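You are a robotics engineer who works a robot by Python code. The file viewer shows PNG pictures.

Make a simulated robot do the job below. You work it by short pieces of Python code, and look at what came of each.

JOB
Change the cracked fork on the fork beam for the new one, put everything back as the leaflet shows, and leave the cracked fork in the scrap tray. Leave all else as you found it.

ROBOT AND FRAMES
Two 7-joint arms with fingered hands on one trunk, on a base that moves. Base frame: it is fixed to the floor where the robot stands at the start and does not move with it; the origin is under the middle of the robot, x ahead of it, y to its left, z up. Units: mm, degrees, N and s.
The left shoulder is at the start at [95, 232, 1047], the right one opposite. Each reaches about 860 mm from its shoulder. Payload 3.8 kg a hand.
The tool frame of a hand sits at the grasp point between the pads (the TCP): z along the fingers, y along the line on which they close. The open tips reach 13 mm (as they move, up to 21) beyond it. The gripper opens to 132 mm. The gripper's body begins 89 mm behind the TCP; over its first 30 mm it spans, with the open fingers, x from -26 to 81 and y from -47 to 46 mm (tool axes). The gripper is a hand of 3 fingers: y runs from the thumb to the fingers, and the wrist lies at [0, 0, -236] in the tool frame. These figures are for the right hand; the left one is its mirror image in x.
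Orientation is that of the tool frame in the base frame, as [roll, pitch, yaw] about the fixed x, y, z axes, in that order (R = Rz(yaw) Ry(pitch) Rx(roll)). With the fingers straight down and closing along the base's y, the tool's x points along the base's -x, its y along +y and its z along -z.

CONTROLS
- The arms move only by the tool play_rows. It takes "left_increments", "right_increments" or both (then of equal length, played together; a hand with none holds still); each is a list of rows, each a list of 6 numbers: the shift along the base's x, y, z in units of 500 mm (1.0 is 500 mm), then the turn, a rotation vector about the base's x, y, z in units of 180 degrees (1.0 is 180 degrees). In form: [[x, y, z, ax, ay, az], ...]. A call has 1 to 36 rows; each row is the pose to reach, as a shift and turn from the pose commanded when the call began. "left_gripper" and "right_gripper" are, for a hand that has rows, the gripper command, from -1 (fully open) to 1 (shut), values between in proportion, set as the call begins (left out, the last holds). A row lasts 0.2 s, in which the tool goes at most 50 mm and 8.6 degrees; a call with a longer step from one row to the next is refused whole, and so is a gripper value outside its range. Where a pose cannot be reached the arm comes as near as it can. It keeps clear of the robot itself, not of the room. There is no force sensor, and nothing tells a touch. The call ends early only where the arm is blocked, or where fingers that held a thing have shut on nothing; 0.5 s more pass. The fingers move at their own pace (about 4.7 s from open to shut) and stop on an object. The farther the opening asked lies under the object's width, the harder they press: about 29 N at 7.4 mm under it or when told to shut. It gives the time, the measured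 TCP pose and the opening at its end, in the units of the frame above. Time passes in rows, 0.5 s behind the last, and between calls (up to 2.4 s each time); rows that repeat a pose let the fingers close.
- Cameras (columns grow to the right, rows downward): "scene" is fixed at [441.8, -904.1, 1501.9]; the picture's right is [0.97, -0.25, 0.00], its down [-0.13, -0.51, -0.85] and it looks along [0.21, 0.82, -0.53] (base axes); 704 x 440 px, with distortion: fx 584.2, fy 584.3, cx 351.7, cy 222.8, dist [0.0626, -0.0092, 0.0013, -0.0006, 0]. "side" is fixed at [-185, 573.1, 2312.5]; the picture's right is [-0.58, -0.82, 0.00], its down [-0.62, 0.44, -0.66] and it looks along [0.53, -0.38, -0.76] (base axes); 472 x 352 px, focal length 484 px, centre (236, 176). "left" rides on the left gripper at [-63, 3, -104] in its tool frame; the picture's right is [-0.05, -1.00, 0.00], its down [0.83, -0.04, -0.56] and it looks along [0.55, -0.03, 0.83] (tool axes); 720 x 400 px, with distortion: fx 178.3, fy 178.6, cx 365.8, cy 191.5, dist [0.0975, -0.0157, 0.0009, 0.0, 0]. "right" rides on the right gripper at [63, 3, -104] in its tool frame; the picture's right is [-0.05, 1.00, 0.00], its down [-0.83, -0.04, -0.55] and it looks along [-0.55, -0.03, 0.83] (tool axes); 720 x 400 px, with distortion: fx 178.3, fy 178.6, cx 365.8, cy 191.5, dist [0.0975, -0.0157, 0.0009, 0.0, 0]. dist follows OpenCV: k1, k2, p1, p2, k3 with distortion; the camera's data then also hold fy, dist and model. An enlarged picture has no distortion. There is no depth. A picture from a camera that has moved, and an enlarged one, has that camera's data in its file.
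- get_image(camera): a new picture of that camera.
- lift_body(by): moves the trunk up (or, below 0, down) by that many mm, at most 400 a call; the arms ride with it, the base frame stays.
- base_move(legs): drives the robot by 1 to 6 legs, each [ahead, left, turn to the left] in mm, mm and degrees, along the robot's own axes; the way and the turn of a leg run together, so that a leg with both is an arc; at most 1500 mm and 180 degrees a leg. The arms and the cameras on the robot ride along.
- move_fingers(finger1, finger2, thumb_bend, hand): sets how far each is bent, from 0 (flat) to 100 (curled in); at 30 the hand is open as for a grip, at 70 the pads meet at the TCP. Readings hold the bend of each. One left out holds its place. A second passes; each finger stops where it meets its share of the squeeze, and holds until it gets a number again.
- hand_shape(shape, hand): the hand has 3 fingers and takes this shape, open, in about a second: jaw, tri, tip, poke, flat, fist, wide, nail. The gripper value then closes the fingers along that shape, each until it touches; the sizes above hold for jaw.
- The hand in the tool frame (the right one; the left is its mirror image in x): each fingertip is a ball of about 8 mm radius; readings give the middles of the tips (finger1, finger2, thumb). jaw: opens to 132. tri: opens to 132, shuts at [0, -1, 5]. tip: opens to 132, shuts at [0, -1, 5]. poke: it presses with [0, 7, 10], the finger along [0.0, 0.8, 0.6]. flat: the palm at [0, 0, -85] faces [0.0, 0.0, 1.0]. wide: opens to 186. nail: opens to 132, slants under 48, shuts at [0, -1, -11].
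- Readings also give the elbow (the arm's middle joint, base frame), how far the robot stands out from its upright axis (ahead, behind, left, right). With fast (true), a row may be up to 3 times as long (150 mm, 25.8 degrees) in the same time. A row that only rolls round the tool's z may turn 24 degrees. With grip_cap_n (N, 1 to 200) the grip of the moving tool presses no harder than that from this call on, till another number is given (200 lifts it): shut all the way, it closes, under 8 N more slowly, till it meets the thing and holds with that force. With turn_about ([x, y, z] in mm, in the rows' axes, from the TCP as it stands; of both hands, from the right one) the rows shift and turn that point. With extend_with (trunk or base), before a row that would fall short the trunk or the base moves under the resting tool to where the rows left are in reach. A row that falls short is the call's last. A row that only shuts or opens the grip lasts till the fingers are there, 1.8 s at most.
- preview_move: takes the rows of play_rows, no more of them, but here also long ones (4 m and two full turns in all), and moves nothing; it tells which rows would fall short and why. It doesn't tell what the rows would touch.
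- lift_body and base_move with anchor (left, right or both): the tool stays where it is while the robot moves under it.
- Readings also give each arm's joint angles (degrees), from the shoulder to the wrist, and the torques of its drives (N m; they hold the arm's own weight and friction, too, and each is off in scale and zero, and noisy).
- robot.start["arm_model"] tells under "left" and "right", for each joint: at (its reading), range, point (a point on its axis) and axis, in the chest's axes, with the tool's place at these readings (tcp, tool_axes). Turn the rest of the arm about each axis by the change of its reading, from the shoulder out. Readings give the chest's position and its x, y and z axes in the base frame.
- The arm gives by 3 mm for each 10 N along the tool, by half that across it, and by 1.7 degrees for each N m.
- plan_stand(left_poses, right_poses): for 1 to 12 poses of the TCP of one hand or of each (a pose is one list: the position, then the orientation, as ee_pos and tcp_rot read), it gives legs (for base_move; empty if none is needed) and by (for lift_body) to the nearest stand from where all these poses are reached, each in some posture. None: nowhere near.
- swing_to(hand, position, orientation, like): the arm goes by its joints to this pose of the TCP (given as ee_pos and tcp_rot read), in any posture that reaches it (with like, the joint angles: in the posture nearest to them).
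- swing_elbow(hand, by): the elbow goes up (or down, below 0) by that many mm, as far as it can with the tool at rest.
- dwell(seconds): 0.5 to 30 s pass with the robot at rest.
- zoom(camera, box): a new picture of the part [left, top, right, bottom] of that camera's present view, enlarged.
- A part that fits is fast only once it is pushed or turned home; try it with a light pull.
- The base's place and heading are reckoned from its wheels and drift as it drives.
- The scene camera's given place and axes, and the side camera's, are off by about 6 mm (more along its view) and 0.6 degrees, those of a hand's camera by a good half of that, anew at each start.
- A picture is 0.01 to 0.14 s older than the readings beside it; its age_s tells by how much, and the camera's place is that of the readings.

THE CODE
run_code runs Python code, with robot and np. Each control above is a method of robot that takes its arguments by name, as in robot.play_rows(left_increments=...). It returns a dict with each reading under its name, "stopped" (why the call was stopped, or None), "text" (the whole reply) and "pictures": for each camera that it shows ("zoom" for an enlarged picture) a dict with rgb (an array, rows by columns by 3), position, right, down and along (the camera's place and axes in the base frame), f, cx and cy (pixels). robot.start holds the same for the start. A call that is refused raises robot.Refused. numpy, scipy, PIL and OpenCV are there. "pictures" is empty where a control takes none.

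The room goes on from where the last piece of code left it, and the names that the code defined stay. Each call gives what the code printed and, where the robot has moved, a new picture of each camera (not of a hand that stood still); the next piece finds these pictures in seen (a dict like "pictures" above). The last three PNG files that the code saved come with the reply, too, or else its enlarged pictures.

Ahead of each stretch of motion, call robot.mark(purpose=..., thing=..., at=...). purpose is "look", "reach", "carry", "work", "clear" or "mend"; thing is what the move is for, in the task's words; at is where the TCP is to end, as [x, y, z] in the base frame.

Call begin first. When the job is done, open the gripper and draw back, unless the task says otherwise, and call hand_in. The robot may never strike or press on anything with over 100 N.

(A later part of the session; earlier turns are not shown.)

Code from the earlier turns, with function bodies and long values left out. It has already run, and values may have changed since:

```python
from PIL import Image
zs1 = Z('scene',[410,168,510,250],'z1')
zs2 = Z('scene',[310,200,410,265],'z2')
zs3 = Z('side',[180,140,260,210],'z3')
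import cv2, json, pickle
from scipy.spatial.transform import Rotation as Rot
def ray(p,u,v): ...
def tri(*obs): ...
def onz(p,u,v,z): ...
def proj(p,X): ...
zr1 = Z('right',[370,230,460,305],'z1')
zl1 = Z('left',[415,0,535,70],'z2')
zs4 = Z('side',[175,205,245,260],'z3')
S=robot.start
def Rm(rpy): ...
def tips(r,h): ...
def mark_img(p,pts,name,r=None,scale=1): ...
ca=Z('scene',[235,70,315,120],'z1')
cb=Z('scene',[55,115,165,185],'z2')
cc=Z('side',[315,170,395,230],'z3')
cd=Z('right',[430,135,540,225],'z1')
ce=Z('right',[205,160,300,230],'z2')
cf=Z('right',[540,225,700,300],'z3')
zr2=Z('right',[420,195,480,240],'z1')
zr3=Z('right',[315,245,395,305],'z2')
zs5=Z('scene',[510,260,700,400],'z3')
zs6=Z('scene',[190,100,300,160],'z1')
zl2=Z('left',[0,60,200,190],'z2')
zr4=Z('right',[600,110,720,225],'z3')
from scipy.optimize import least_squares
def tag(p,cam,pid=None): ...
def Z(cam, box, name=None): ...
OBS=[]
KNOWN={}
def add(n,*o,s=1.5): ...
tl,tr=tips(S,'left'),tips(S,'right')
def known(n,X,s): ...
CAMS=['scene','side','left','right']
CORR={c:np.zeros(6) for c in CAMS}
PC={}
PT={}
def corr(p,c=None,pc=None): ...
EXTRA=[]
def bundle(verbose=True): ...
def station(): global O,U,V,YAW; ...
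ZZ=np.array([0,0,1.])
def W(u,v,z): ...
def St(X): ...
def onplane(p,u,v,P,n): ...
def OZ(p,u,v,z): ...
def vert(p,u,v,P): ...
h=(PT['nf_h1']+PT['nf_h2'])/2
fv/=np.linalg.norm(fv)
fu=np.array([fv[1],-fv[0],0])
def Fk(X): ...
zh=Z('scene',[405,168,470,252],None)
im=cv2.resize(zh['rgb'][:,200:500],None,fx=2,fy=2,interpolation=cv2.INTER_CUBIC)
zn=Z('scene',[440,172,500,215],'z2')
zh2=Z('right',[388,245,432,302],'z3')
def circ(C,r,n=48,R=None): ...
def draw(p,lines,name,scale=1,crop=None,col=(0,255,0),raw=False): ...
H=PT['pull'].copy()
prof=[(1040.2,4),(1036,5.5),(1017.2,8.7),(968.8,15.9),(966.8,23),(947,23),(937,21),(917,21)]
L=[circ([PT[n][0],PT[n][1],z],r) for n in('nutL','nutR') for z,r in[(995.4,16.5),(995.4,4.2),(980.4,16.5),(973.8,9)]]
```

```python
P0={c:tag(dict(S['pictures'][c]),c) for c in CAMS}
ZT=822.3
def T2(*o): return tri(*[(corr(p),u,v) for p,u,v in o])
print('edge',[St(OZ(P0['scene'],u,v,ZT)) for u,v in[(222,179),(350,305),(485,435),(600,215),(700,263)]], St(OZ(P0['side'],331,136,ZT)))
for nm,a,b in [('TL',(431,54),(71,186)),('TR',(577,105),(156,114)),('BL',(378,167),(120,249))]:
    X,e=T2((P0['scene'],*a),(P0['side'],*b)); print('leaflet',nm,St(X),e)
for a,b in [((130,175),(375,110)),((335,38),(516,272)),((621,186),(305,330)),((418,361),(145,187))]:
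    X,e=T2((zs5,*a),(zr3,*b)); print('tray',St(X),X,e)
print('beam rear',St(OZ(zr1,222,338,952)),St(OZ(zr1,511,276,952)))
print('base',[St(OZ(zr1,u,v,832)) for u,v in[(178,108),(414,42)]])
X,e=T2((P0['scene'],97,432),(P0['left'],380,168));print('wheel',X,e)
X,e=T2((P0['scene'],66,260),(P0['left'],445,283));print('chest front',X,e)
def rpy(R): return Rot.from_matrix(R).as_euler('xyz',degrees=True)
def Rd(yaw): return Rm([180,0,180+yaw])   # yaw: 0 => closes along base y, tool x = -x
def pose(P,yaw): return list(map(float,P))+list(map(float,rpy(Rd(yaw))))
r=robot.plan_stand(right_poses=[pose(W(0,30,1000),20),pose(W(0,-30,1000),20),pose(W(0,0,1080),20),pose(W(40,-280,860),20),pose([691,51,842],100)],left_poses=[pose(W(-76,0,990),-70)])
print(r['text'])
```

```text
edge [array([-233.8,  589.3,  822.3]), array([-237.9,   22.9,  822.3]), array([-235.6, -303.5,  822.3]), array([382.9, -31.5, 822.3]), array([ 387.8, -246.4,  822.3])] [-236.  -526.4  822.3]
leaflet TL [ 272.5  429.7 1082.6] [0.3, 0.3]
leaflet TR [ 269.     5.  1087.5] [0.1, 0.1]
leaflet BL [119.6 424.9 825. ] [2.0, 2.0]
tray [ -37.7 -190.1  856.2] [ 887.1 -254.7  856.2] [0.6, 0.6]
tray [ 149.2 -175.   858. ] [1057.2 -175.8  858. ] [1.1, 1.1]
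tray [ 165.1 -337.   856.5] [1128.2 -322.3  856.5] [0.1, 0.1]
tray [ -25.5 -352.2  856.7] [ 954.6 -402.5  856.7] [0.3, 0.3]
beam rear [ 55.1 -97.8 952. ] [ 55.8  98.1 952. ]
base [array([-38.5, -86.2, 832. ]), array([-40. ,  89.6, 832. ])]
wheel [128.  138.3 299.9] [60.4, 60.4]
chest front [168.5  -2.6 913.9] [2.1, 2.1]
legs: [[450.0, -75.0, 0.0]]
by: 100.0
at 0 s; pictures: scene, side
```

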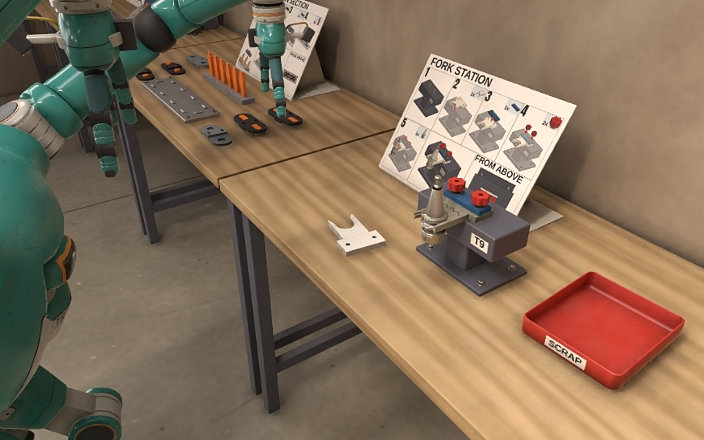

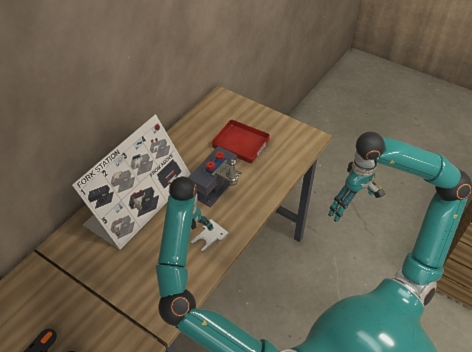

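```python
AM=S['arm_model']
def rv(a,t):
    K=np.array([[0,-a[2],a[1]],[a[2],0,-a[0]],[-a[1],a[0],0]]); return np.eye(3)+np.sin(t)*K+(1-np.cos(t))*K@K
def fk(h,q,full=False):
    m=AM[h]; R=np.eye(3); t=np.zeros(3); pts=[]
    for i in range(7):
        a=np.array(m['axis'][i]); a=a/np.linalg.norm(a); p=np.array(m['point'][i]); pts.append(R@p+t)
        Ri=rv(a,np.radians(q[i]-m['at'][i])); t=R@(p-Ri@p)+t; R=R@Ri
    P=R@np.array(m['tcp'])+t; T=R@np.array(m['tool_axes']).T
    return (P,T,np.array(pts)) if full else (P,T)
def chest(r): return np.array(r['chest position']),np.array(r['chest axes']).T
cp,cR=chest(S)
for h_ in('left','right'):
    P,T=fk(h_,S[h_+'_joint angles']); print(cp+cR@P,rpy(cR@T))
def ik(h,P,R,ch,q0,freeroll=False,w=0.02):
    cp,cR=ch; lo,hi=np.array(AM[h]['range']).T
    def f(q):
        p,T=fk(h,q); p=cp+cR@p; T=cR@T
        e=(T[:,2]-R[:,2])*300 if freeroll else Rot.from_matrix(T@R.T).as_rotvec()*300
        return np.r_[p-P,e,w*30*(((q-(lo+hi)/2)/((hi-lo)/2))**3)[:6],1e-3*(q-q0)]
    s=least_squares(f,np.clip(q0,lo+.5,hi-.5),bounds=(lo,hi))
    return s.x,np.linalg.norm(s.fun[:6])
def chest_at(u,v,head,dz,dx=0):
    Rz=Rm([0,0,head]); return W(u,v,0)+Rz@(cp+[dx,0,dz]),Rz@cR
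print('robot now',St([0,0,0]),'newfork',St(h))
for (u,v,dz) in [(-520,40,0),(-520,40,100),(-480,60,100),(-520,100,140)]:
    ch=chest_at(u,v,YAW,dz); print(u,v,dz)
    for h_,nm,P,y in [('right','nutL',W(0,30,1000),20),('right','nutR',W(0,-30,1000),20),('right','up',W(0,0,1080),20),('right','tray',W(60,-265,850),20),('right','nf',np.array([691,51,842.]),20),('left','holder',W(-76,0,990),20),('left','nf',np.array([691,51,842.]),20),('left','nutL',W(0,30,1000),20)]:
        q,e=ik(h_,P,Rd(y),ch,np.array(S[h_+'_joint angles']),True); 
        _,T,pts=fk(h_,q,True); yaw=(rpy(ch[1]@T)[2])%360-180
        print('  ',h_,nm,q.round(0),round(e,1),'yaw',round(yaw),'elbow',St(ch[0]+ch[1]@pts[3]))
```

```text
[ 559.55447183  222.65798868 1082.28699958] [-1.79990006e+02 -5.60474146e-02 -1.79964403e+02]
[ 317.90608521 -193.57737959 1202.73138521] [ 1.79997037e+02  2.11564934e-02 -1.79999563e+02]
robot now [-781.9  355.8    0. ] newfork [-115.4  164.7  833.4]
-520 40 0
   right nutL [-33. 147.  90. 102. -62.  79. 170.] 125.0 yaw 5 elbow [-227.3 -364.6 1186.2]
   right nutR [-34. 147.  90.  98. -62.  85. 171.] 85.2 yaw 0 elbow [-226.  -365.1 1183.8]
   right up [-25. 147.  90.  94. -57.  88. 169.] 116.7 yaw 1 elbow [-241.5 -360.7 1209.1]
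   right tray [-42. 147.  65.  75. -62.  76. 150.] 0.0 yaw -13 elbow [-211.9 -375.3 1144.3]
   right nf [-46. 147.  90. 127. -77.  57. 172.] 201.5 yaw 24 elbow [-209.8 -373.7 1142.1]
   left holder [145.  40. -80.  91. -63.  94. -48.] 0.0 yaw -20 elbow [-137.5  290.9 1194.5]
   left nf [124.  68. -82. 127. -80.  82. -47.] 0.0 yaw -22 elbow [-167.6  457.  1113.3]
   left nutL [145.  41. -85.  76. -64.  96. -48.] 0.0 yaw -5 elbow [-137.2  292.3 1193.7]
-520 40 100
   right nutL [-44. 147.  90. 108. -71.  71. 172.] 122.9 yaw 6 elbow [-211.9 -372.1 1249.3]
   right nutR [-45. 147.  90. 104. -71.  76. 172.] 81.5 yaw 2 elbow [-211.  -372.7 1246.3]
   right up [-35. 147.  90. 101. -64.  80. 172.] 103.2 yaw 2 elbow [-223.2 -366.1 1278.3]
   right tray [-66. 147.  85.  76. -78.  72. 172.] 4.6 yaw -30 elbow [-204.1 -392.1 1170. ]
   right nf [-62. 147.  90. 129. -93.  52. 172.] 219.8 yaw 25 elbow [-203.  -387.5 1186.4]
   left holder [135.  39. -83.  99. -72.  85. -48.] 0.0 yaw -25 elbow [-116.8  295.7 1243.4]
   left nf [112.  64. -88. 127. -95.  76. -47.] 0.0 yaw -25 elbow [-153.5  451.1 1155.2]
   left nutL [135.  41. -86.  85. -71.  87. -48.] 0.0 yaw -10 elbow [-117.6  304.9 1243. ]
-480 60 100
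   right nutL [-43. 147.  90. 111. -70.  74. 170.] 94.6 yaw 11 elbow [-173.3 -351.1 1253.8]
   right nutR [-44. 147.  90. 107. -70.  79. 172.] 52.1 yaw 5 elbow [-172.2 -351.8 1250.3]
   right up [-33. 147.  90. 104. -62.  83. 172.] 74.1 yaw 5 elbow [-186.1 -345.  1284. ]
   right tray [-46. 144.  55.  86. -65.  59. 149.] 0.0 yaw -8 elbow [-179.7 -375.3 1227. ]
   right nf [-62. 147.  90. 132. -94.  54. 172.] 199.7 yaw 29 elbow [-163.1 -367.8 1185.4]
   left holder [136.  36. -82. 103. -72.  85. -47.] 0.0 yaw -33 elbow [ -76.6  298.4 1245.6]
   left nf [114.  60. -89. 133. -97.  76. -46.] 0.0 yaw -34 elbow [-102.6  453.3 1154.7]
   left nutL [136.  40. -85.  92. -71.  86. -48.] 0.0 yaw -18 elbow [ -78.   318.5 1246.3]
-520 100 140
   right nutL [-50. 147.  90. 106. -75.  73. 172.] 83.7 yaw 3 elbow [-206.9 -316.6 1269.4]
   right nutR [-51. 147.  90. 101. -75.  78. 171.] 44.1 yaw -1 elbow [-206.1 -317.5 1265.4]
   right up [-41. 147.  90.  99. -68.  83. 172.] 61.8 yaw -1 elbow [-215.7 -309.7 1300.4]
   right tray [-66. 147.  74.  68. -70.  64. 160.] 0.0 yaw -30 elbow [-205.2 -334.  1206.2]
   right nf [-66. 147.  87. 127. -98.  53. 172.] 181.5 yaw 24 elbow [-204.  -331.8 1210.9]
   left holder [133.  28. -85.  89. -76.  82. -48.] 0.0 yaw -26 elbow [-111.   295.2 1258.4]
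   left nf [112.  51. -92. 119. -99.  73. -47.] 0.0 yaw -32 elbow [-121.4  449.5 1168.8]
   left nutL [133.  30. -87.  77. -74.  84. -48.] 0.0 yaw -11 elbow [-109.8  307.3 1258. ]
at 0 s; pictures: none, as the robot has not moved
```

```python
TG=[('nutL',W(0,30,1000)),('nutR',W(0,-30,1000)),('up',W(0,0,1080)),('tray',W(55,-265,845)),('nf',np.array([691,51,842.])),('holder',W(-76,0,990)),('hdown',W(-150,-40,895))]
for (u,v,dz,hd) in [(-500,-100,0,0),(-500,-100,80,0),(-500,-60,80,-10),(-520,-20,80,-20)]:
    ch=chest_at(u,v,YAW+hd,dz); print(u,v,dz,hd,W(u,v,0).round(0))
    for nm,P in TG:
        q,e=ik('left',P,Rd(20),ch,np.array(S['left_joint angles']),True); 
        _,T,pts=fk('left',q,True); yaw=(rpy(ch[1]@T)[2])%360-180
        print('  ',nm,q.round(0),round(e,1),'yaw',round(yaw),'elbow',St(ch[0]+ch[1]@pts[3]))
```

```text
-500 -100 0 0 [ 422. -330.    0.]
   nutL [142.  64. -83.  96. -64.  97. -48.] 0.0 yaw -1 elbow [-153.9  281.3 1185.4]
   nutR [143.  55. -84.  92. -64.  96. -48.] 0.0 yaw -5 elbow [-134.1  233.5 1191.7]
   up [151.  57. -84.  83. -59. 105. -48.] 0.0 yaw 1 elbow [-156.6  237.9 1225.4]
   tray [133.   5. -87.  36. -73.  88. -48.] 0.0 yaw 4 elbow [-123.3  -24.9 1082.6]
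   nf [107.  96. -69. 135. -79.  84. -46.] 0.0 yaw -1 elbow [-268.8  420.4 1102.2]
   holder [141.  65. -77. 112. -62.  95. -47.] 0.0 yaw -17 elbow [-155.6  285.1 1184.3]
   hdown [133.  58. -77. 129. -71.  85. -47.] 0.0 yaw -37 elbow [-124.1  257.5 1147.1]
-500 -100 80 0 [ 422. -330.    0.]
   nutL [133.  65. -84. 103. -71.  90. -47.] 0.0 yaw -4 elbow [-143.3  292.3 1228.9]
   nutR [135.  56. -85.  99. -70.  89. -48.] 0.0 yaw -9 elbow [-120.6  243.6 1233.3]
   up [142.  60. -84.  94. -64.  97. -48.] 0.0 yaw -3 elbow [-143.3  258.1 1268.9]
   tray [126.   3. -88.  36. -79.  82. -48.] 0.0 yaw 3 elbow [-120.9  -25.6 1115.4]
   nf [ 95.  92. -73. 135. -93.  77. -46.] 0.0 yaw -3 elbow [-255.1  419.6 1149.1]
   holder [133.  65. -80. 119. -70.  88. -47.] 0.0 yaw -19 elbow [-142.6  291.5 1228.5]
   hdown [125.  55. -84. 132. -84.  79. -46.] 0.0 yaw -40 elbow [-109.1  251.6 1183.7]
-500 -60 80 -10 [ 408. -293.    0.]
   nutL [131.  74. -82. 111. -71.  90. -47.] 0.0 yaw -13 elbow [-101.9  310.9 1224.2]
   nutR [133.  64. -84. 105. -71.  89. -47.] 0.0 yaw -17 elbow [ -78.8  258.4 1230.4]
   up [141.  68. -82. 101. -64.  98. -48.] 0.0 yaw -12 elbow [-100.6  276.4 1262.8]
   tray [124.  13. -89.  47. -79.  81. -48.] 0.0 yaw -6 elbow [-7.9300e+01 -1.0000e+00  1.1224e+03]
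   nf [ 61.  97. -37. 142. -93.  80. -45.] 0.0 yaw -11 elbow [-215.6  441.6 1130.7]
   holder [131.  71. -79. 124. -70.  88. -47.] 0.0 yaw -28 elbow [ -95.   298.4 1224.8]
   hdown [124.  59. -84. 136. -84.  80. -46.] 0.0 yaw -49 elbow [ -59.3  240.3 1182.5]
-520 -20 80 -20 [ 376. -262.    0.]
   nutL [129.  82. -81. 113. -71.  92. -47.] 0.0 yaw -17 elbow [ -80.8  317.3 1217.7]
   nutR [132.  72. -83. 107. -71.  90. -47.] 0.0 yaw -21 elbow [ -59.1  262.9 1225.1]
   up [140.  76. -82. 103. -65. 100. -48.] 0.0 yaw -17 elbow [ -78.3  281.9 1254.6]
   tray [122.  22. -89.  47. -79.  81. -48.] 0.0 yaw -8 elbow [ -69.2    3.9 1122.4]
   nf [ 30. 103.  -9. 144. -92.  75. -45.] 0.0 yaw -16 elbow [-187.1  444.9 1154.3]
   holder [129.  78. -78. 126. -70.  89. -47.] 0.0 yaw -33 elbow [ -71.8  298.9 1219.4]
   hdown [122.  65. -83. 136. -84.  80. -46.] 0.0 yaw -53 elbow [ -38.9  233.3 1180.3]
at 0 s; pictures: none, as the robot has not moved
```

```python
from scipy.spatial.transform import Slerp
stand=W(-505,-90,0); Rz=Rm([0,0,YAW])
def rel(P): return Rz.T@(P-stand)
p0=np.array(S['left_ee_pos']); R0=Rm(S['left_tcp_rot'])
def row(P,R,p0,R0): return [float(x) for x in np.r_[(P-p0)/500,Rot.from_matrix(R@R0.T).as_rotvec()/np.pi]]
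seq=[(W(-76,0,1090),90),(W(-76,0,988),90),(W(-160,0,990),90),(W(-150,-90,893),90),(W(-150,-90,1000),90),(W(0,30,1000),0),(W(0,30,1000),-150),(W(0,30,1000),0),(W(0,30,1000),170),(W(-45,0,970),0),(W(-45,0,1020),0),(W(0,-255,1000),0),(W(20,-255,840),0),(W(0,-255,1030),0),(W(-109,209,1000),-98),(W(-109,209,842),-98)]
r=robot.preview_move(left_increments=[row(rel(P),Rd(y),p0,R0) for P,y in seq[:9]]); print(r['text'])
r=robot.preview_move(left_increments=[row(rel(P),Rd(y),p0,R0) for P,y in seq[9:]]); print(r['text'])
print(stand)
```

```text
every row is in reach
left fingertips at the last pose, as now bent (base frame): [[482.0, 50.0, 995.0], [505.0, 46.0, 995.0], [519.0, 195.0, 996.0]]
every row is in reach
left fingertips at the last pose, as now bent (base frame): [[469.0, 278.0, 837.0], [472.0, 302.0, 837.0], [323.0, 310.0, 838.0]]
[ 414.02227537 -322.43250822    0.        ]
at 0 s; pictures: scene, side
```

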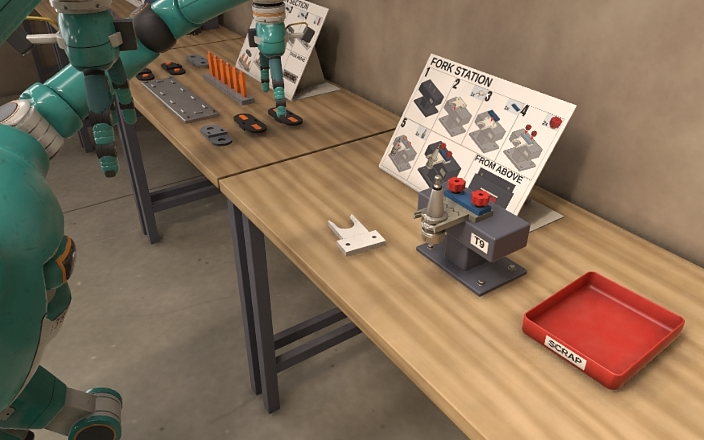

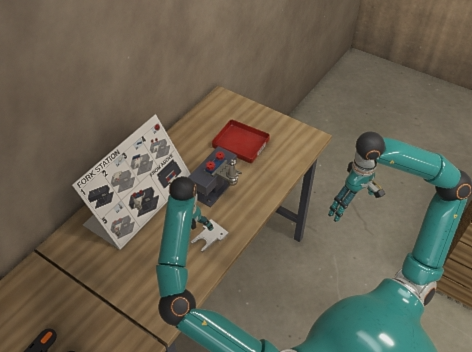

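```python
print('crate floor corner',OZ(P0['right'],228,67,0))
print(T2((P0['right'],106,62),(P0['left'],690,213)))
print(T2((P0['right'],228,67),(P0['left'],551,150)))
print('table leg',St(OZ(P0['right'],319,165,0)),St(OZ(P0['right'],458,107,0)))
```

```text
crate floor corner [ 2.27617837e+02 -9.78525175e+02 -2.27373675e-13]
(array([ 225.8, -940.3,  615.5]), [0.8, 0.8])
(array([ 227.7, -980.4,   -2.9]), [0.2, 0.2])
table leg [-189.  -495.8    0. ] [-180.3  558.1    0. ]
at 0 s; pictures: none, as the robot has not moved
```

```python
th=np.radians(YAW); al=(Rm([0,0,-YAW/2])@stand)/(np.sin(th/2)/(th/2))
robot.mark(purpose='reach',thing='tool holder in the cracked fork',at=[float(x) for x in stand+Rz@p0])
r=robot.base_move(legs=[[float(al[0]),float(al[1]),float(YAW)]]); print(r['text']); LAST=r
```

```text
time: 4.1
left_ee_pos: [854.9, 90.1, 1083.6]
left_tcp_rot: [180.0, 0.0, -159.4]
left_opening: 132.0
left_shape: jaw
left_bend: [30.0, 30.0, 30.0]
left_fingertips: [[-12.1, 73.8, 5.7], [11.5, 74.1, 4.6], [0.0, -75.1, 4.8]]
left_joint angles: [141.7, 64.7, -76.2, 71.3, -70.8, 114.0, -47.5]
left_joint torques: [14.65, 1.38, 5.68, -2.62, 0.16, -0.18, -0.16]
left_elbow: [595.5, 164.9, 1190.3]
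right_ee_pos: [772.7, -384.6, 1203.4]
right_tcp_rot: [179.9, 0.0, -159.3]
right_opening: 131.7
right_shape: jaw
right_bend: [30.0, 30.0, 30.0]
right_fingertips: [[12.0, 74.8, 5.2], [-12.6, 74.0, 4.7], [-0.5, -74.6, 4.0]]
right_joint angles: [18.2, 146.7, 62.6, 88.0, -30.3, 115.2, 146.5]
right_joint torques: [8.01, 2.89, 2.62, -3.37, 0.0, 0.05, 0.05]
right_elbow: [701.4, -631.2, 1287.1]
trunk travel left (down, up): [-334.0, 148.0]
robot x, y, heading: [408.0, -314.4, 20.6]
stands out: [647.0, 281.0, 452.0, 476.0]
chest position: [455.7, -298.1, 1034.5]
chest axes: [[0.8087, 0.3029, -0.5042], [-0.3511, 0.9363, -0.0005], [0.472, 0.1774, 0.8636]]
at 4 s; pictures: scene, right, left, side
```

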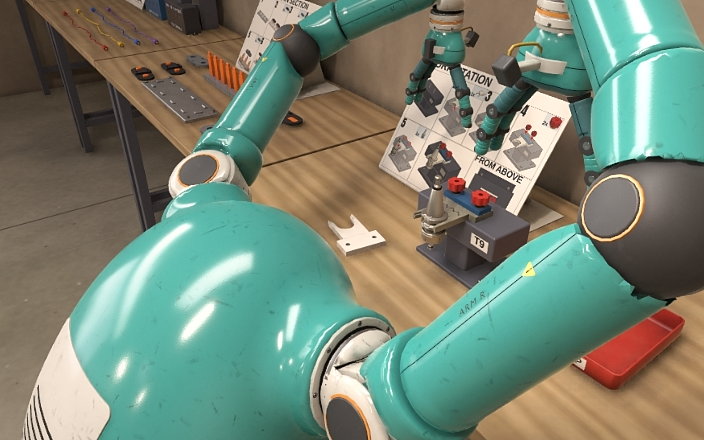

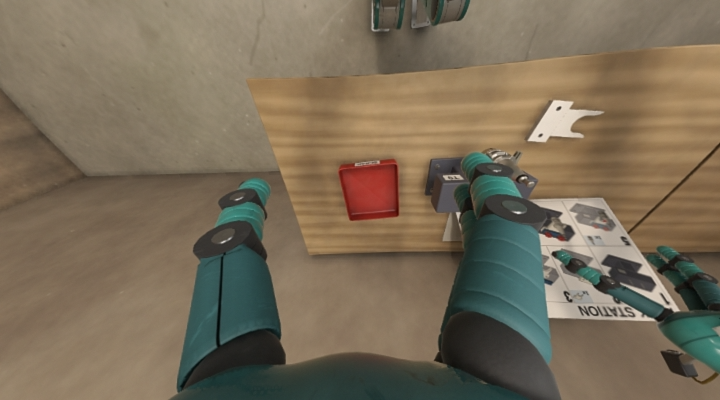

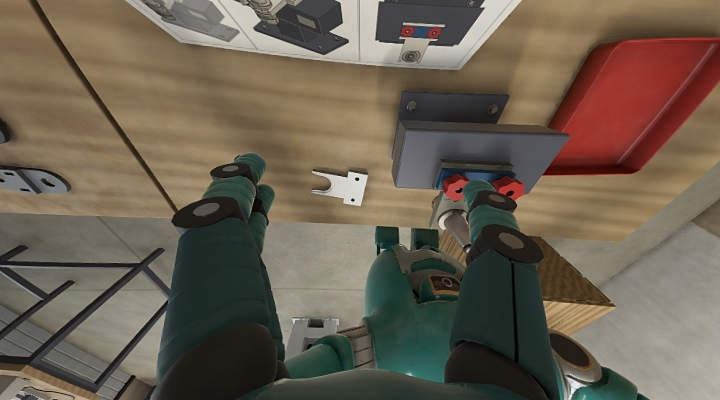

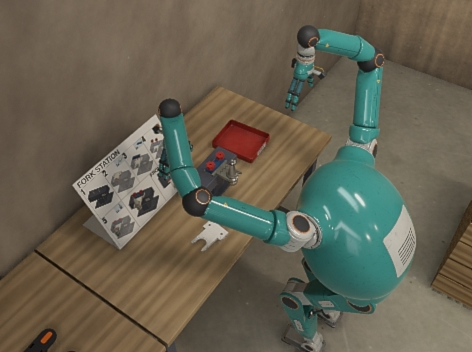

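```python
a1=Z('left',[420,140,545,215],'z1'); a2=Z('left',[300,160,380,212],'z2'); a3=Z('right',[520,92,615,150],'z3')
for p,ns in[(a1,['nutL','nutR']),(a2,['nf_h1','nf_h2']),(a3,['nf_h1','nf_h2'])]: print(proj(corr(p),[PT[n] for n in ns]).round(1))
print(seen['scene']['position'],seen['side']['position'])
```

```text
[[253.7 255.3]
 [503.3 268.5]]
[[455.3 301.7]
 [486.5 141.3]]
[[314.4 118. ]
 [211.3 289. ]]
[ 441.8 -904.1 1501.9] [-185.   573.1 2312.5]
at 4 s; pictures: z1.png, z2.png, z3.png
```

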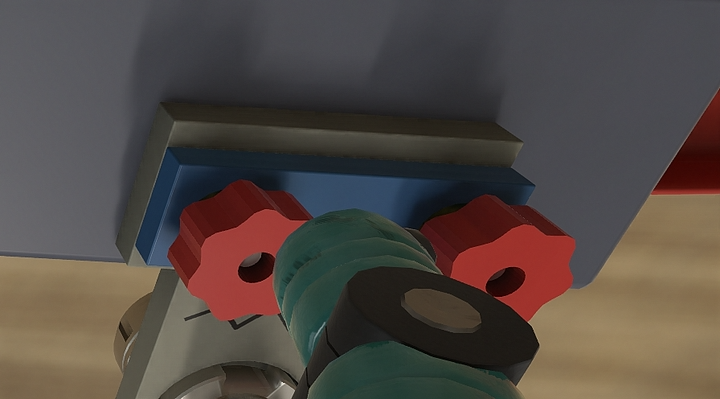

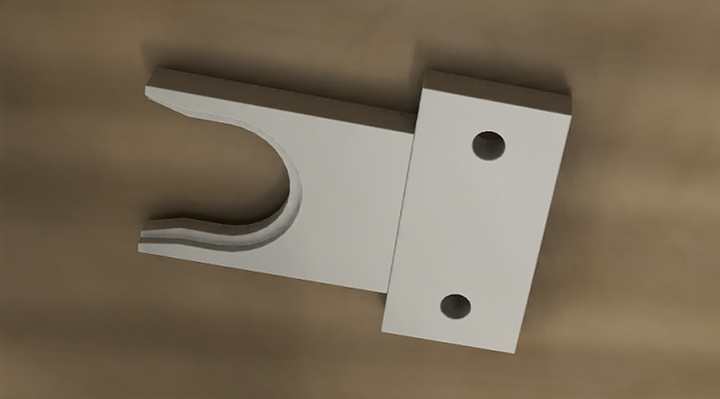

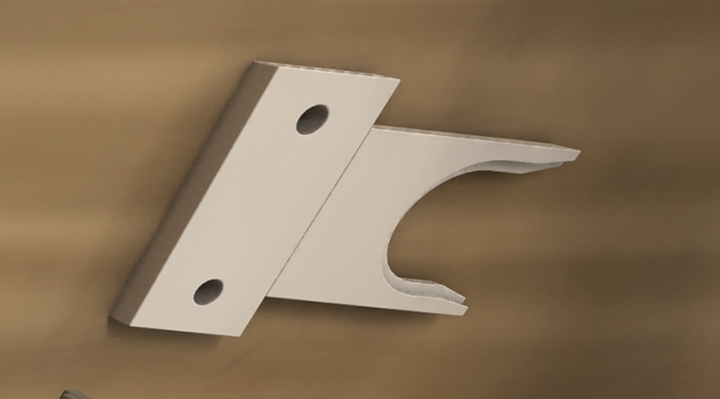

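```python
a4=Z('left',[360,0,490,72],'z1'); a5=Z('scene',[395,70,505,160],'z2'); a6=Z('right',[335,145,475,225],'z3')
mark_img(corr(a5),np.r_[tips(LAST,'left'),tips(LAST,'right')],'z2',8)
```

```text
at 4 s; pictures: z1.png, z3.png, z2.png
```

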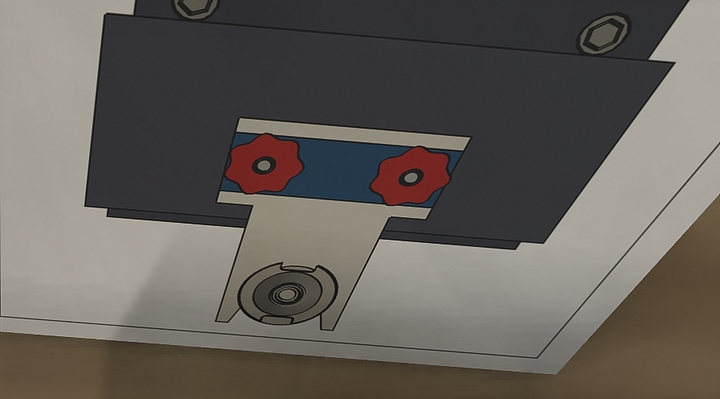

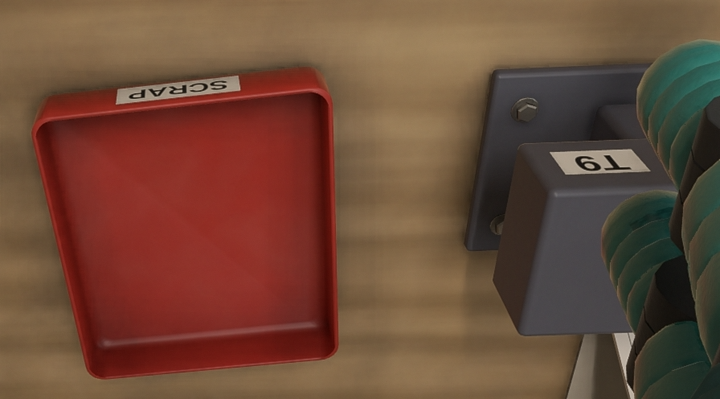

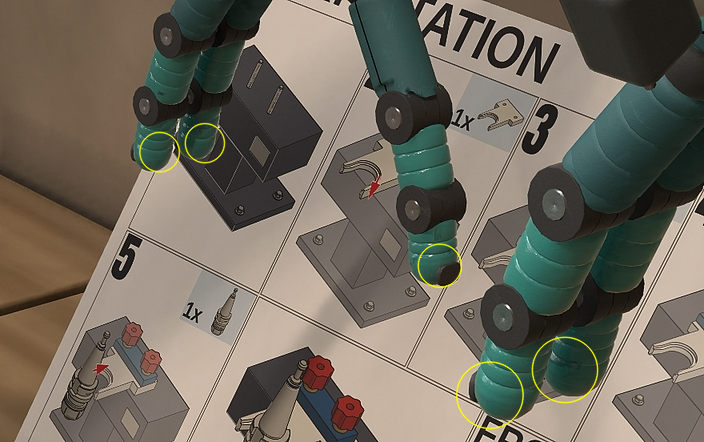

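```python
for o in OBS:
    if o[1]['cam'] in('left','right'): o[1]['old']=True
zh2['old']=True
OLDK=set(KNOWN)
G=np.zeros(3); GC=np.array([800,-50,0.])
def corr(p,c=None,pc=None,g=None):
    c=CORR[p['cam']] if c is None else c
    pc=PC.get(p['pid'],np.zeros(6)) if pc is None else pc
    g=G if g is None else g
    t=c+pc
    if '_A' not in p:
        A=np.c_[p['right'],p['down'],p['along']]; U_,_,Vt=np.linalg.svd(A); p['_A']=U_@Vt
    A=p['_A']
    q=dict(p); pos=p['position']+A@t[:3]
    B=A@cv2.Rodrigues(np.radians(t[3:]))[0]
    if p.get('old'):
        Rg=rv(ZZ,np.radians(g[2])); pos=GC+Rg@(pos-GC)+[g[0],g[1],0]; B=Rg@B
    q['position']=pos; q['right'],q['down'],q['along']=B.T
    return q
def bundle(verbose=True):
    global G
    names=sorted({o[0] for o in OBS}); pids=sorted({o[1]['pid'] for o in OBS if o[1]['pid']})
    X0=[]
    for n in names:
        if n in PT: X0.append(PT[n])
        elif n in KNOWN: X0.append(KNOWN[n][0])
        else: X0.append(tri(*[(corr(o[1]),o[2],o[3]) for o in OBS if o[0]==n])[0])
    x0=np.r_[np.concatenate([CORR[c] for c in CAMS]),np.concatenate([PC.get(i,np.zeros(6)) for i in pids]),np.ravel(X0),G]
    sig={'scene':[5,5,9,.5,.5,.5],'side':[5,5,9,.5,.5,.5],'left':[2.5,2.5,4,.3,.3,.3],'right':[2.5,2.5,4,.3,.3,.3]}
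    groups={}
    for k,o in enumerate(OBS): groups.setdefault(id(o[1]),[]).append(k)
    ni={n:i for i,n in enumerate(names)}
    GR=[(OBS[ks[0]][1],ks,[ni[OBS[k][0]] for k in ks],np.array([OBS[k][2:4] for k in ks]),np.array([[OBS[k][4]] for k in ks])) for ks in groups.values()]
    def un(x):
        C={c:x[6*i:6*i+6] for i,c in enumerate(CAMS)}
        P={c:x[24+6*i:30+6*i] for i,c in enumerate(pids)}
        return C,P,x[24+6*len(pids):-3].reshape(-1,3),x[-3:]
    def f(x):
        C,P,X,g=un(x); r=np.zeros((len(OBS),2))
        for p,ks,ii,uv,sg in GR:
            r[ks]=(proj(corr(p,C[p['cam']],P.get(p['pid'],np.zeros(6)),g),X[ii])-uv)/sg
        R=[r.ravel(),g/[6,6,.6]]
        for c in CAMS: R.append(C[c]/sig[c])
        for c in pids: R.append(P[c]/[.3,.3,.3,.06,.06,.06])
        for n,(K,s) in KNOWN.items():
            if n in OLDK: K=GC+rv(ZZ,np.radians(g[2]))@(K-GC)+[g[0],g[1],0]
            if n in ni: R.append((X[ni[n]]-K)/s)
        D={n:X[i] for n,i in ni.items()}
        for e in EXTRA: R.append(np.atleast_1d(e(D)))
        return np.concatenate(R)
    s=least_squares(f,x0,loss='soft_l1',f_scale=2,max_nfev=25)
    C,P,X,G=un(s.x); CORR.update(C); PC.update(P); PT.update({n:X[i] for n,i in ni.items()})
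    r=f(s.x)[:2*len(OBS)].reshape(-1,2)
    if verbose:
        for c in CAMS: print(c,CORR[c].round(2))
        print('G',G.round(2),'rms',np.sqrt((r**2).mean()).round(2),'bad',[(o[0],o[1]['cam'],e.round(1).tolist()) for o,e in zip(OBS,r) if np.abs(e).max()>1.8])
    station()
add('nutL',(a1,257,267)); add('nutR',(a1,505.5,282))
add('nf_h1',(a2,455.5,306),(a3,312,119)); add('nf_h2',(a2,488.5,145.5),(a3,208,292))
add('nf_r1',(a2,514,353),(a3,279,67)); add('nf_f1',(a2,382,331),(a3,400,79))
add('nf_r2',(a2,571,115),(a3,131,325)); add('nf_f2',(a2,422,88),(a3,239,336))
add('nf_t1',(a2,138,250),(a3,581,151),s=2)
add('lab1',(a6,240,91),s=2);add('lab2',(a6,116,104),s=2);add('lab3',(a6,118,89),s=2);add('lab4',(a6,238,76),s=2)
add('t9a',(a6,650,171),s=2);add('t9b',(a6,565,174),s=2)
add('barRR',(a1,535,186),(zs1,520,207),(zn,570,356),s=2.5)
add('ofRR',(a1,523,143),(zs1,531,227),(zn,591,394),s=2.5)
add('nutL',(zn,217.5,91.5));add('nutR',(zn,461.5,230))
bundle(); print(O,YAW)
for n in ['nutL','nutR','pull','nf_h1','nf_h2','barRR','ofRR','barFR','of_fR']: print(n,PT[n].round(1),St(PT[n]))
print({k:v.round(2) for k,v in PC.items()})
```

```text
scene [-5.14  0.96  7.03 -0.26 -0.38 -0.27]
side [-1.5   0.13  0.36 -0.07 -0.13  0.06]
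left [-0.   -2.45  0.18 -0.03 -0.15 -0.45]
right [ 1.4  -0.87 -2.9   0.01 -0.15 -0.2 ]
G [-0.12 -2.08 -0.13] rms 0.28 bad []
[856.2273987 -65.678888    0.       ] 20.223326489642655
nutL [845.9 -37.6 996.6] [ -0.   29.9 996.6]
nutR [866.6 -93.7 996.7] [ -0.  -29.9 996.7]
pull [ 784.9  -91.4 1041.1] [-7.5800e+01  5.0000e-01  1.0411e+03]
nf_h1 [662.6  43.  834.3] [-144.1  168.9  834.3]
nf_h2 [721.   55.6 834.3] [-85.  160.6 834.3]
barRR [ 885.3 -102.5  974.4] [ 14.6 -44.6 974.4]
ofRR [ 891.7 -100.1  964.5] [ 21.4 -44.6 964.5]
barFR [ 857.5 -113.2  974.9] [-15.2 -45.1 974.9]
of_fR [ 851.9 -114.6  964.5] [-21.  -44.5 964.5]
{'left[623.0, 227.0, 1185.0]': array([-0.03,  0.06,  0.04, -0.02, -0.02,  0.01]), 'right[254.0, -188.0, 1306.0]': array([ 0.01,  0.08,  0.  , -0.04, -0.01,  0.01]), 'left[912.0, 116.0, 1187.0]': array([ 0.03, -0.09, -0.04,  0.02,  0.02, -0.02]), 'right[714.0, -402.0, 1307.0]': array([ 0.01, -0.09, -0.02,  0.04,  0.  , -0.02])}
at 4 s; pictures: none, as the robot has not moved
```

```python
CMD=[np.array(LAST['left_ee_pos']),Rm(LAST['left_tcp_rot'])]
LOG=[]
def Rs(psi): return Rd(YAW+psi)
def gv(op): return float(np.clip(1-op/66,-1,1))
def psi_of(R): return (np.degrees(np.arctan2(-R[0,1],R[1,1]))-YAW+180)%360-180
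def show(r):
    P=np.array(r['left_ee_pos']);R=Rm(r['left_tcp_rot'])
    print('t',r['time'],'stop',r['stopped'],'| St',St(P),'psi',round(psi_of(R),1),'err',(St(P)-St(CMD[0])).round(1),np.degrees(Rot.from_matrix(R@CMD[1].T).as_rotvec()).round(2),'open',r['left_opening'],'tips',r['left_fingertips'],'\n    q',r['left_joint angles'],'tq',r['left_joint torques'])
def play(poses,op=None,cap=None,quiet=False,**kw):
    global LAST
    a=dict(left_increments=[row(P,R,CMD[0],CMD[1]) for P,R in poses],**kw)
    if op is not None: a['left_gripper']=gv(op)
    if cap is not None: a['grip_cap_n']=cap
    r=robot.play_rows(**a); LAST=r
    CMD[0],CMD[1]=np.array(poses[-1][0],float),poses[-1][1]
    LOG.append((CMD[0].copy(),CMD[1].copy(),{k:v for k,v in r.items() if k!='pictures'}))
    if not quiet or r['stopped']: show(r)
    if r['stopped']: print(r['text'][:600])
    return r
def path(wps,step=40,ang=8.0,blend=20,ease=True):
    """wps: list of (P,R); corners rounded, eased at both ends"""
    Ps=np.array([CMD[0]]+[w[0] for w in wps],float); RR=Rot.from_matrix([CMD[1]]+[w[1] for w in wps])
    c=np.r_[0,np.cumsum([max(np.linalg.norm(Ps[i+1]-Ps[i])/step,np.degrees((RR[i+1]*RR[i].inv()).magnitude())/ang,1e-3) for i in range(len(wps))])]
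    sl=Slerp(c,RR); b=blend/step
    def pos(s):
        w=min(b,s,c[-1]-s); ss=np.linspace(s-w,s+w,9)
        return np.array([np.interp(ss,c,Ps[:,k]).mean() for k in range(3)])
    n=int(np.ceil(c[-1]))
    w=np.ones(n) if (n<2 or not ease) else np.r_[.5,np.ones(n-1),.5]
    s=np.minimum(np.cumsum(w)/w.sum()*c[-1],c[-1])
    return [(pos(t),sl(t).as_matrix()) for t in s]
def mk(purpose,thing,P): robot.mark(purpose=purpose,thing=thing,at=[round(float(x),1) for x in P])
mk('reach','tool holder',W(-76,0,990))
r=play(path([(W(-76,0.3,1075),Rs(90))]),op=48)
b1=Z('left',[270,95,470,255],'z1'); b2=Z('scene',[390,110,520,250],'z2')
mark_img(corr(b2),tips(LAST,'left'),'z2',8)
```

```text
t 7.0 stop None | St [-7.5400e+01  1.0000e+00  1.0754e+03] psi 90.1 err [0.6 0.7 0.4] [-0.19 -0.07  0.08] open 47.5 tips [[-11.7, 31.6, 4.5], [12.3, 32.0, 4.9], [-0.2, -32.7, 4.4]] 
    q [156.4, 60.0, -86.2, 97.9, -52.1, 99.0, 72.7] tq [11.92, 1.58, 5.78, -4.91, 0.25, -0.12, -0.21]
at 7 s; pictures: scene, left, side, z1.png, z2.png
```

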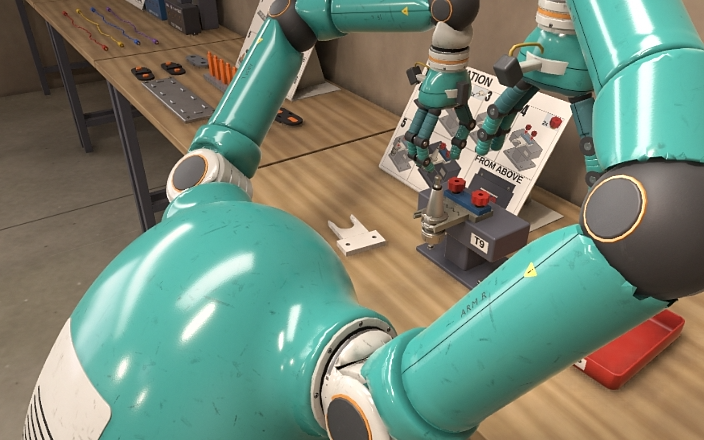

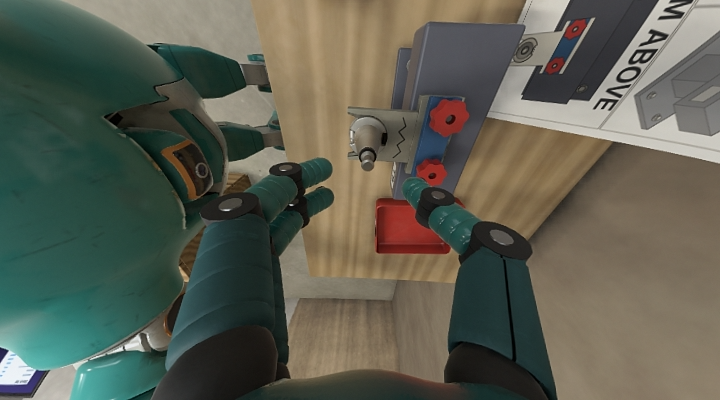

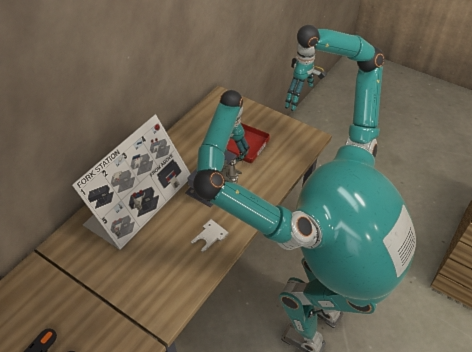

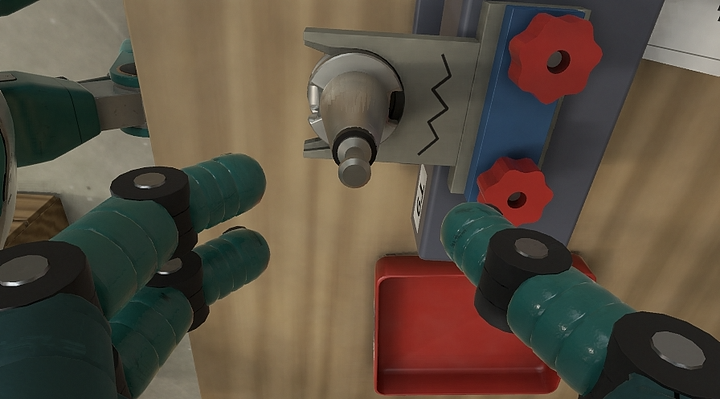

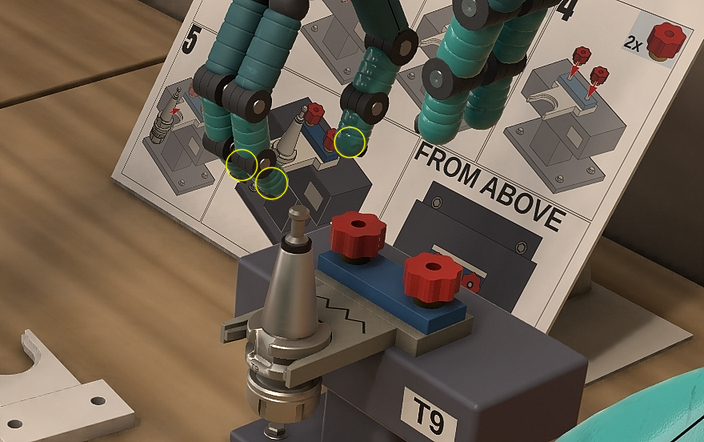

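```python
b3=Z('left',[385,88,480,150],'z1'); b4=Z('left',[335,128,455,200],'z2'); b5=Z('left',[295,150,445,225],'z3')
mark_img(corr(b5),tips(LAST,'left'),'z3',8)
for p,ns in[(b3,['nutL']),(b4,['nutR','pull','of_fR','barFR'])]: print(proj(corr(p),[PT[n] for n in ns]).round(1))
```

```text
[[468.5 202.1]]
[[563.6 266.6]
 [198.4 206.7]
 [420.6 249.3]
 [453.1 274.7]]
at 7 s; pictures: z1.png, z2.png, z3.png
```

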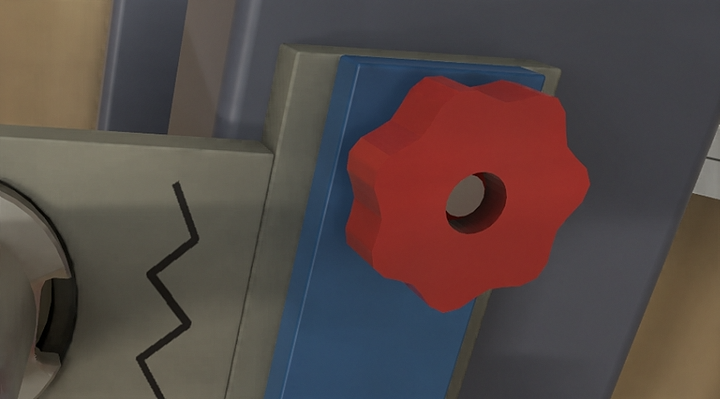

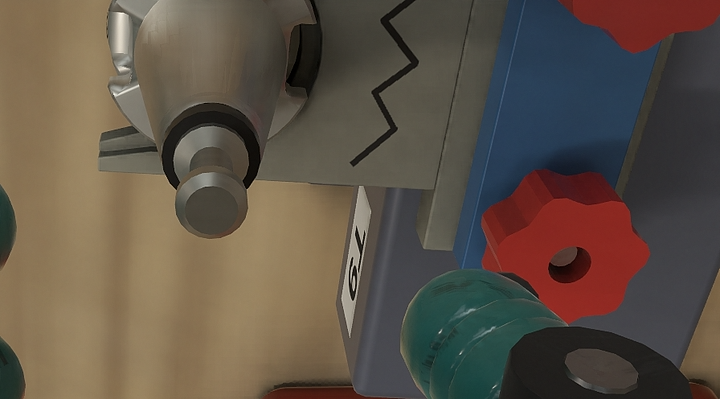

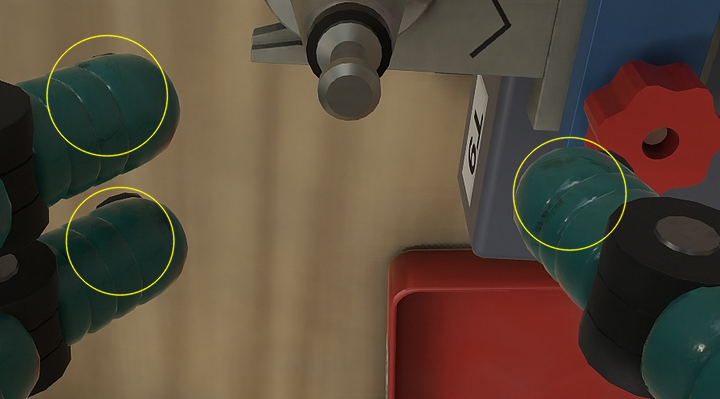

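```python
add('nutL',(b3,476,203)); add('nutR',(b4,570,265)); add('pull',(b4,211,210.5)); add('of_fR',(b4,424,249),s=2.5)
add('ofFL',(b3,297,52),(a1,128,265),s=2.5); add('ofRL',(b3,560,69),(a1,176,121),s=2.5)
add('ck1',(b3,196,239),(zs1,281,211),s=2); add('ck2',(b3,149,274),(zs1,316,216),s=2)
OBS[:]=[o for o in OBS if not o[0].startswith('ck')]
add('ck0',(b4,352,164),(zs1,346,256),s=2); add('ck1',(b4,395,129),(zs1,345,238),s=2); add('ck2',(b4,375,92),(zs1,314,231),s=2); add('ck3',(b4,417,63),(zs1,317,216),s=2)
add('ck4',(b4,383,19),(b3,139,358),(zs1,281,211),s=2); add('ck5',(b3,188,324),(zs1,282,198),s=2)
tl=tips(LAST,'left')
for i,(u,v) in enumerate([(120,110),(133,249),(569,204)]): known('tb%d'%i,tl[i],1.5); add('tb%d'%i,(b5,u,v),s=5)
EXTRA.append(lambda D:np.array([D[n][2]-D['ofRR'][2] for n in('of_fR','ofFL','ofRL')])/0.3)
bundle(); print(O,YAW)
for n in ['nutL','nutR','pull','nf_h1','nf_h2','barRR','barFR','ofRR','of_fR','ofFL','ofRL','ck1','ck4']: print(n,PT[n].round(1),St(PT[n]))
print({k:v.round(2) for k,v in PC.items()})
draw(b3,[circ([*PT['nutL'][:2],z],r_) for z,r_ in[(985,3.2),(PT['nutL'][2],16)]],'z1')
```

```text
scene [-5.25  1.1   6.14 -0.26 -0.38 -0.23]
side [-1.64 -0.26 -2.33 -0.11 -0.15  0.08]
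left [-1.21 -3.46 -0.29 -0.07 -0.13 -0.4 ]
right [ 1.5  -0.82 -2.85  0.03 -0.15 -0.17]
G [-0.87 -1.37 -0.12] rms 2.3 bad [('ck4', 'left', [-3.4, 7.6]), ('ck4', 'left', [1.3, -34.0]), ('ck5', 'scene', [14.1, -0.7])]
[856.50458114 -64.91535032   0.        ] 20.30036972055115
nutL [846.1 -36.9 995.8] [ -0.   29.9 995.8]
nutR [866.9 -93.  995.8] [ -0.  -29.9 995.8]
pull [ 785.5  -90.9 1040.5] [-7.5700e+01  3.0000e-01  1.0405e+03]
nf_h1 [662.6  44.1 833.2] [-144.1  169.5  833.2]
nf_h2 [721.1  56.8 833.2] [-84.8 161.1 833.2]
barRR [ 885.6 -101.9  973.6] [ 14.5 -44.8 973.6]
barFR [ 857.9 -112.5  974. ] [-15.2 -45.1 974. ]
ofRR [892.1 -99.5 963.6] [ 21.4 -44.8 963.6]
of_fR [ 851.8 -114.2  963.6] [-21.5 -44.5 963.6]
ofFL [820.7 -30.5 963.6] [-21.6  44.7 963.6]
ofRL [861.2 -15.7 963.6] [ 21.5  44.5 963.6]
ck1 [830.4 -90.7 963.6] [-33.4 -15.1 963.6]
ck4 [815.6 -73.4 966.2] [-41.3   6.2 966.2]
{'left[623.0, 227.0, 1185.0]': array([-0.03,  0.1 ,  0.04, -0.03, -0.03,  0.  ]), 'right[254.0, -188.0, 1306.0]': array([ 0.  ,  0.08, -0.01, -0.03, -0.01,  0.01]), 'left[912.0, 116.0, 1187.0]': array([ 0.03, -0.15,  0.05,  0.03,  0.02, -0.03]), 'right[714.0, -402.0, 1307.0]': array([ 0.02, -0.09, -0.01,  0.04,  0.  , -0.02]), 'left[761.0, -33.0, 1177.0]': array([-0.01,  0.01, -0.1 , -0.  ,  0.  ,  0.02])}
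at 7 s; pictures: z1.png
```

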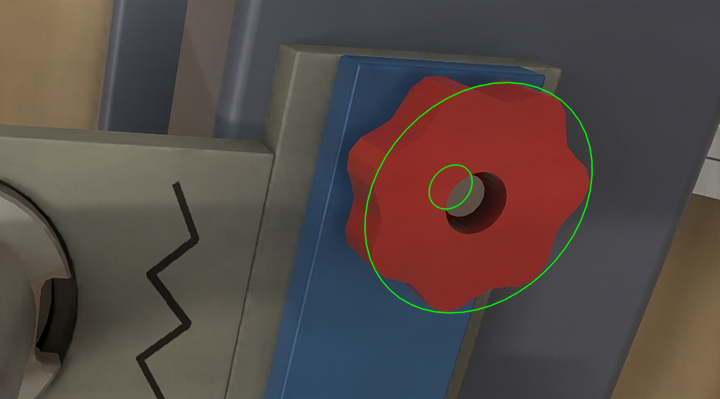

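```python
OBS[:]=[o for o in OBS if o[0] not in('ck4','ck5')]
bundle(); print(O,YAW,St(PT['pull']),PT['nutL'][2],PT['nf_h1'][2])
CMD[0]=CMD[0]+0.5*(np.array(LAST['left_ee_pos'])-CMD[0])
PG=W(-74.6,0.1,983)
mk('reach','tool holder',PG)
r=play(path([(PG,Rs(90))],step=30))
r=play([(PG,Rs(90))],op=0)
c1=Z('left',[290,110,450,290],'z1'); c2=Z('scene',[395,150,505,250],'z2')
```

```text
scene [-5.26  0.88  6.06 -0.28 -0.39 -0.24]
side [-1.68 -0.06 -2.36 -0.11 -0.14  0.05]
left [-1.11 -3.55 -0.12 -0.1  -0.13 -0.4 ]
right [ 1.55 -0.82 -2.93  0.04 -0.16 -0.19]
G [-0.88 -1.49 -0.12] rms 0.29 bad []
[856.45175233 -64.92167037   0.        ] 20.314950118289122 [-7.5500e+01  3.0000e-01  1.0405e+03] 995.7574167686392 833.2302826785905
t 8.5 stop None | St [-7.470e+01  8.000e-01  9.816e+02] psi 89.8 err [-0.1  0.7 -1.4] [ 0.   -0.   -0.21] open 47.5 tips [[-11.7, 31.6, 4.5], [12.3, 32.0, 4.9], [-0.2, -32.7, 4.4]] 
    q [148.9, 61.8, -89.6, 109.6, -59.0, 87.6, 76.5] tq [12.49, 1.69, 5.96, -4.03, 0.09, -0.16, -0.12]
t 10.3 stop None | St [-7.430e+01  9.000e-01  9.814e+02] psi 89.8 err [ 0.3  0.8 -1.6] [-0.09 -0.03 -0.21] open 21.5 tips [[-11.7, 17.0, 5.0], [12.0, 18.5, 4.2], [-0.5, -17.4, 2.5]] 
    q [148.8, 61.8, -89.6, 109.6, -59.0, 87.6, 76.5] tq [12.85, 1.05, 6.38, -4.1, 0.47, -0.05, -0.18]
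at 10 s; pictures: scene, left, side, z1.png, z2.png
```

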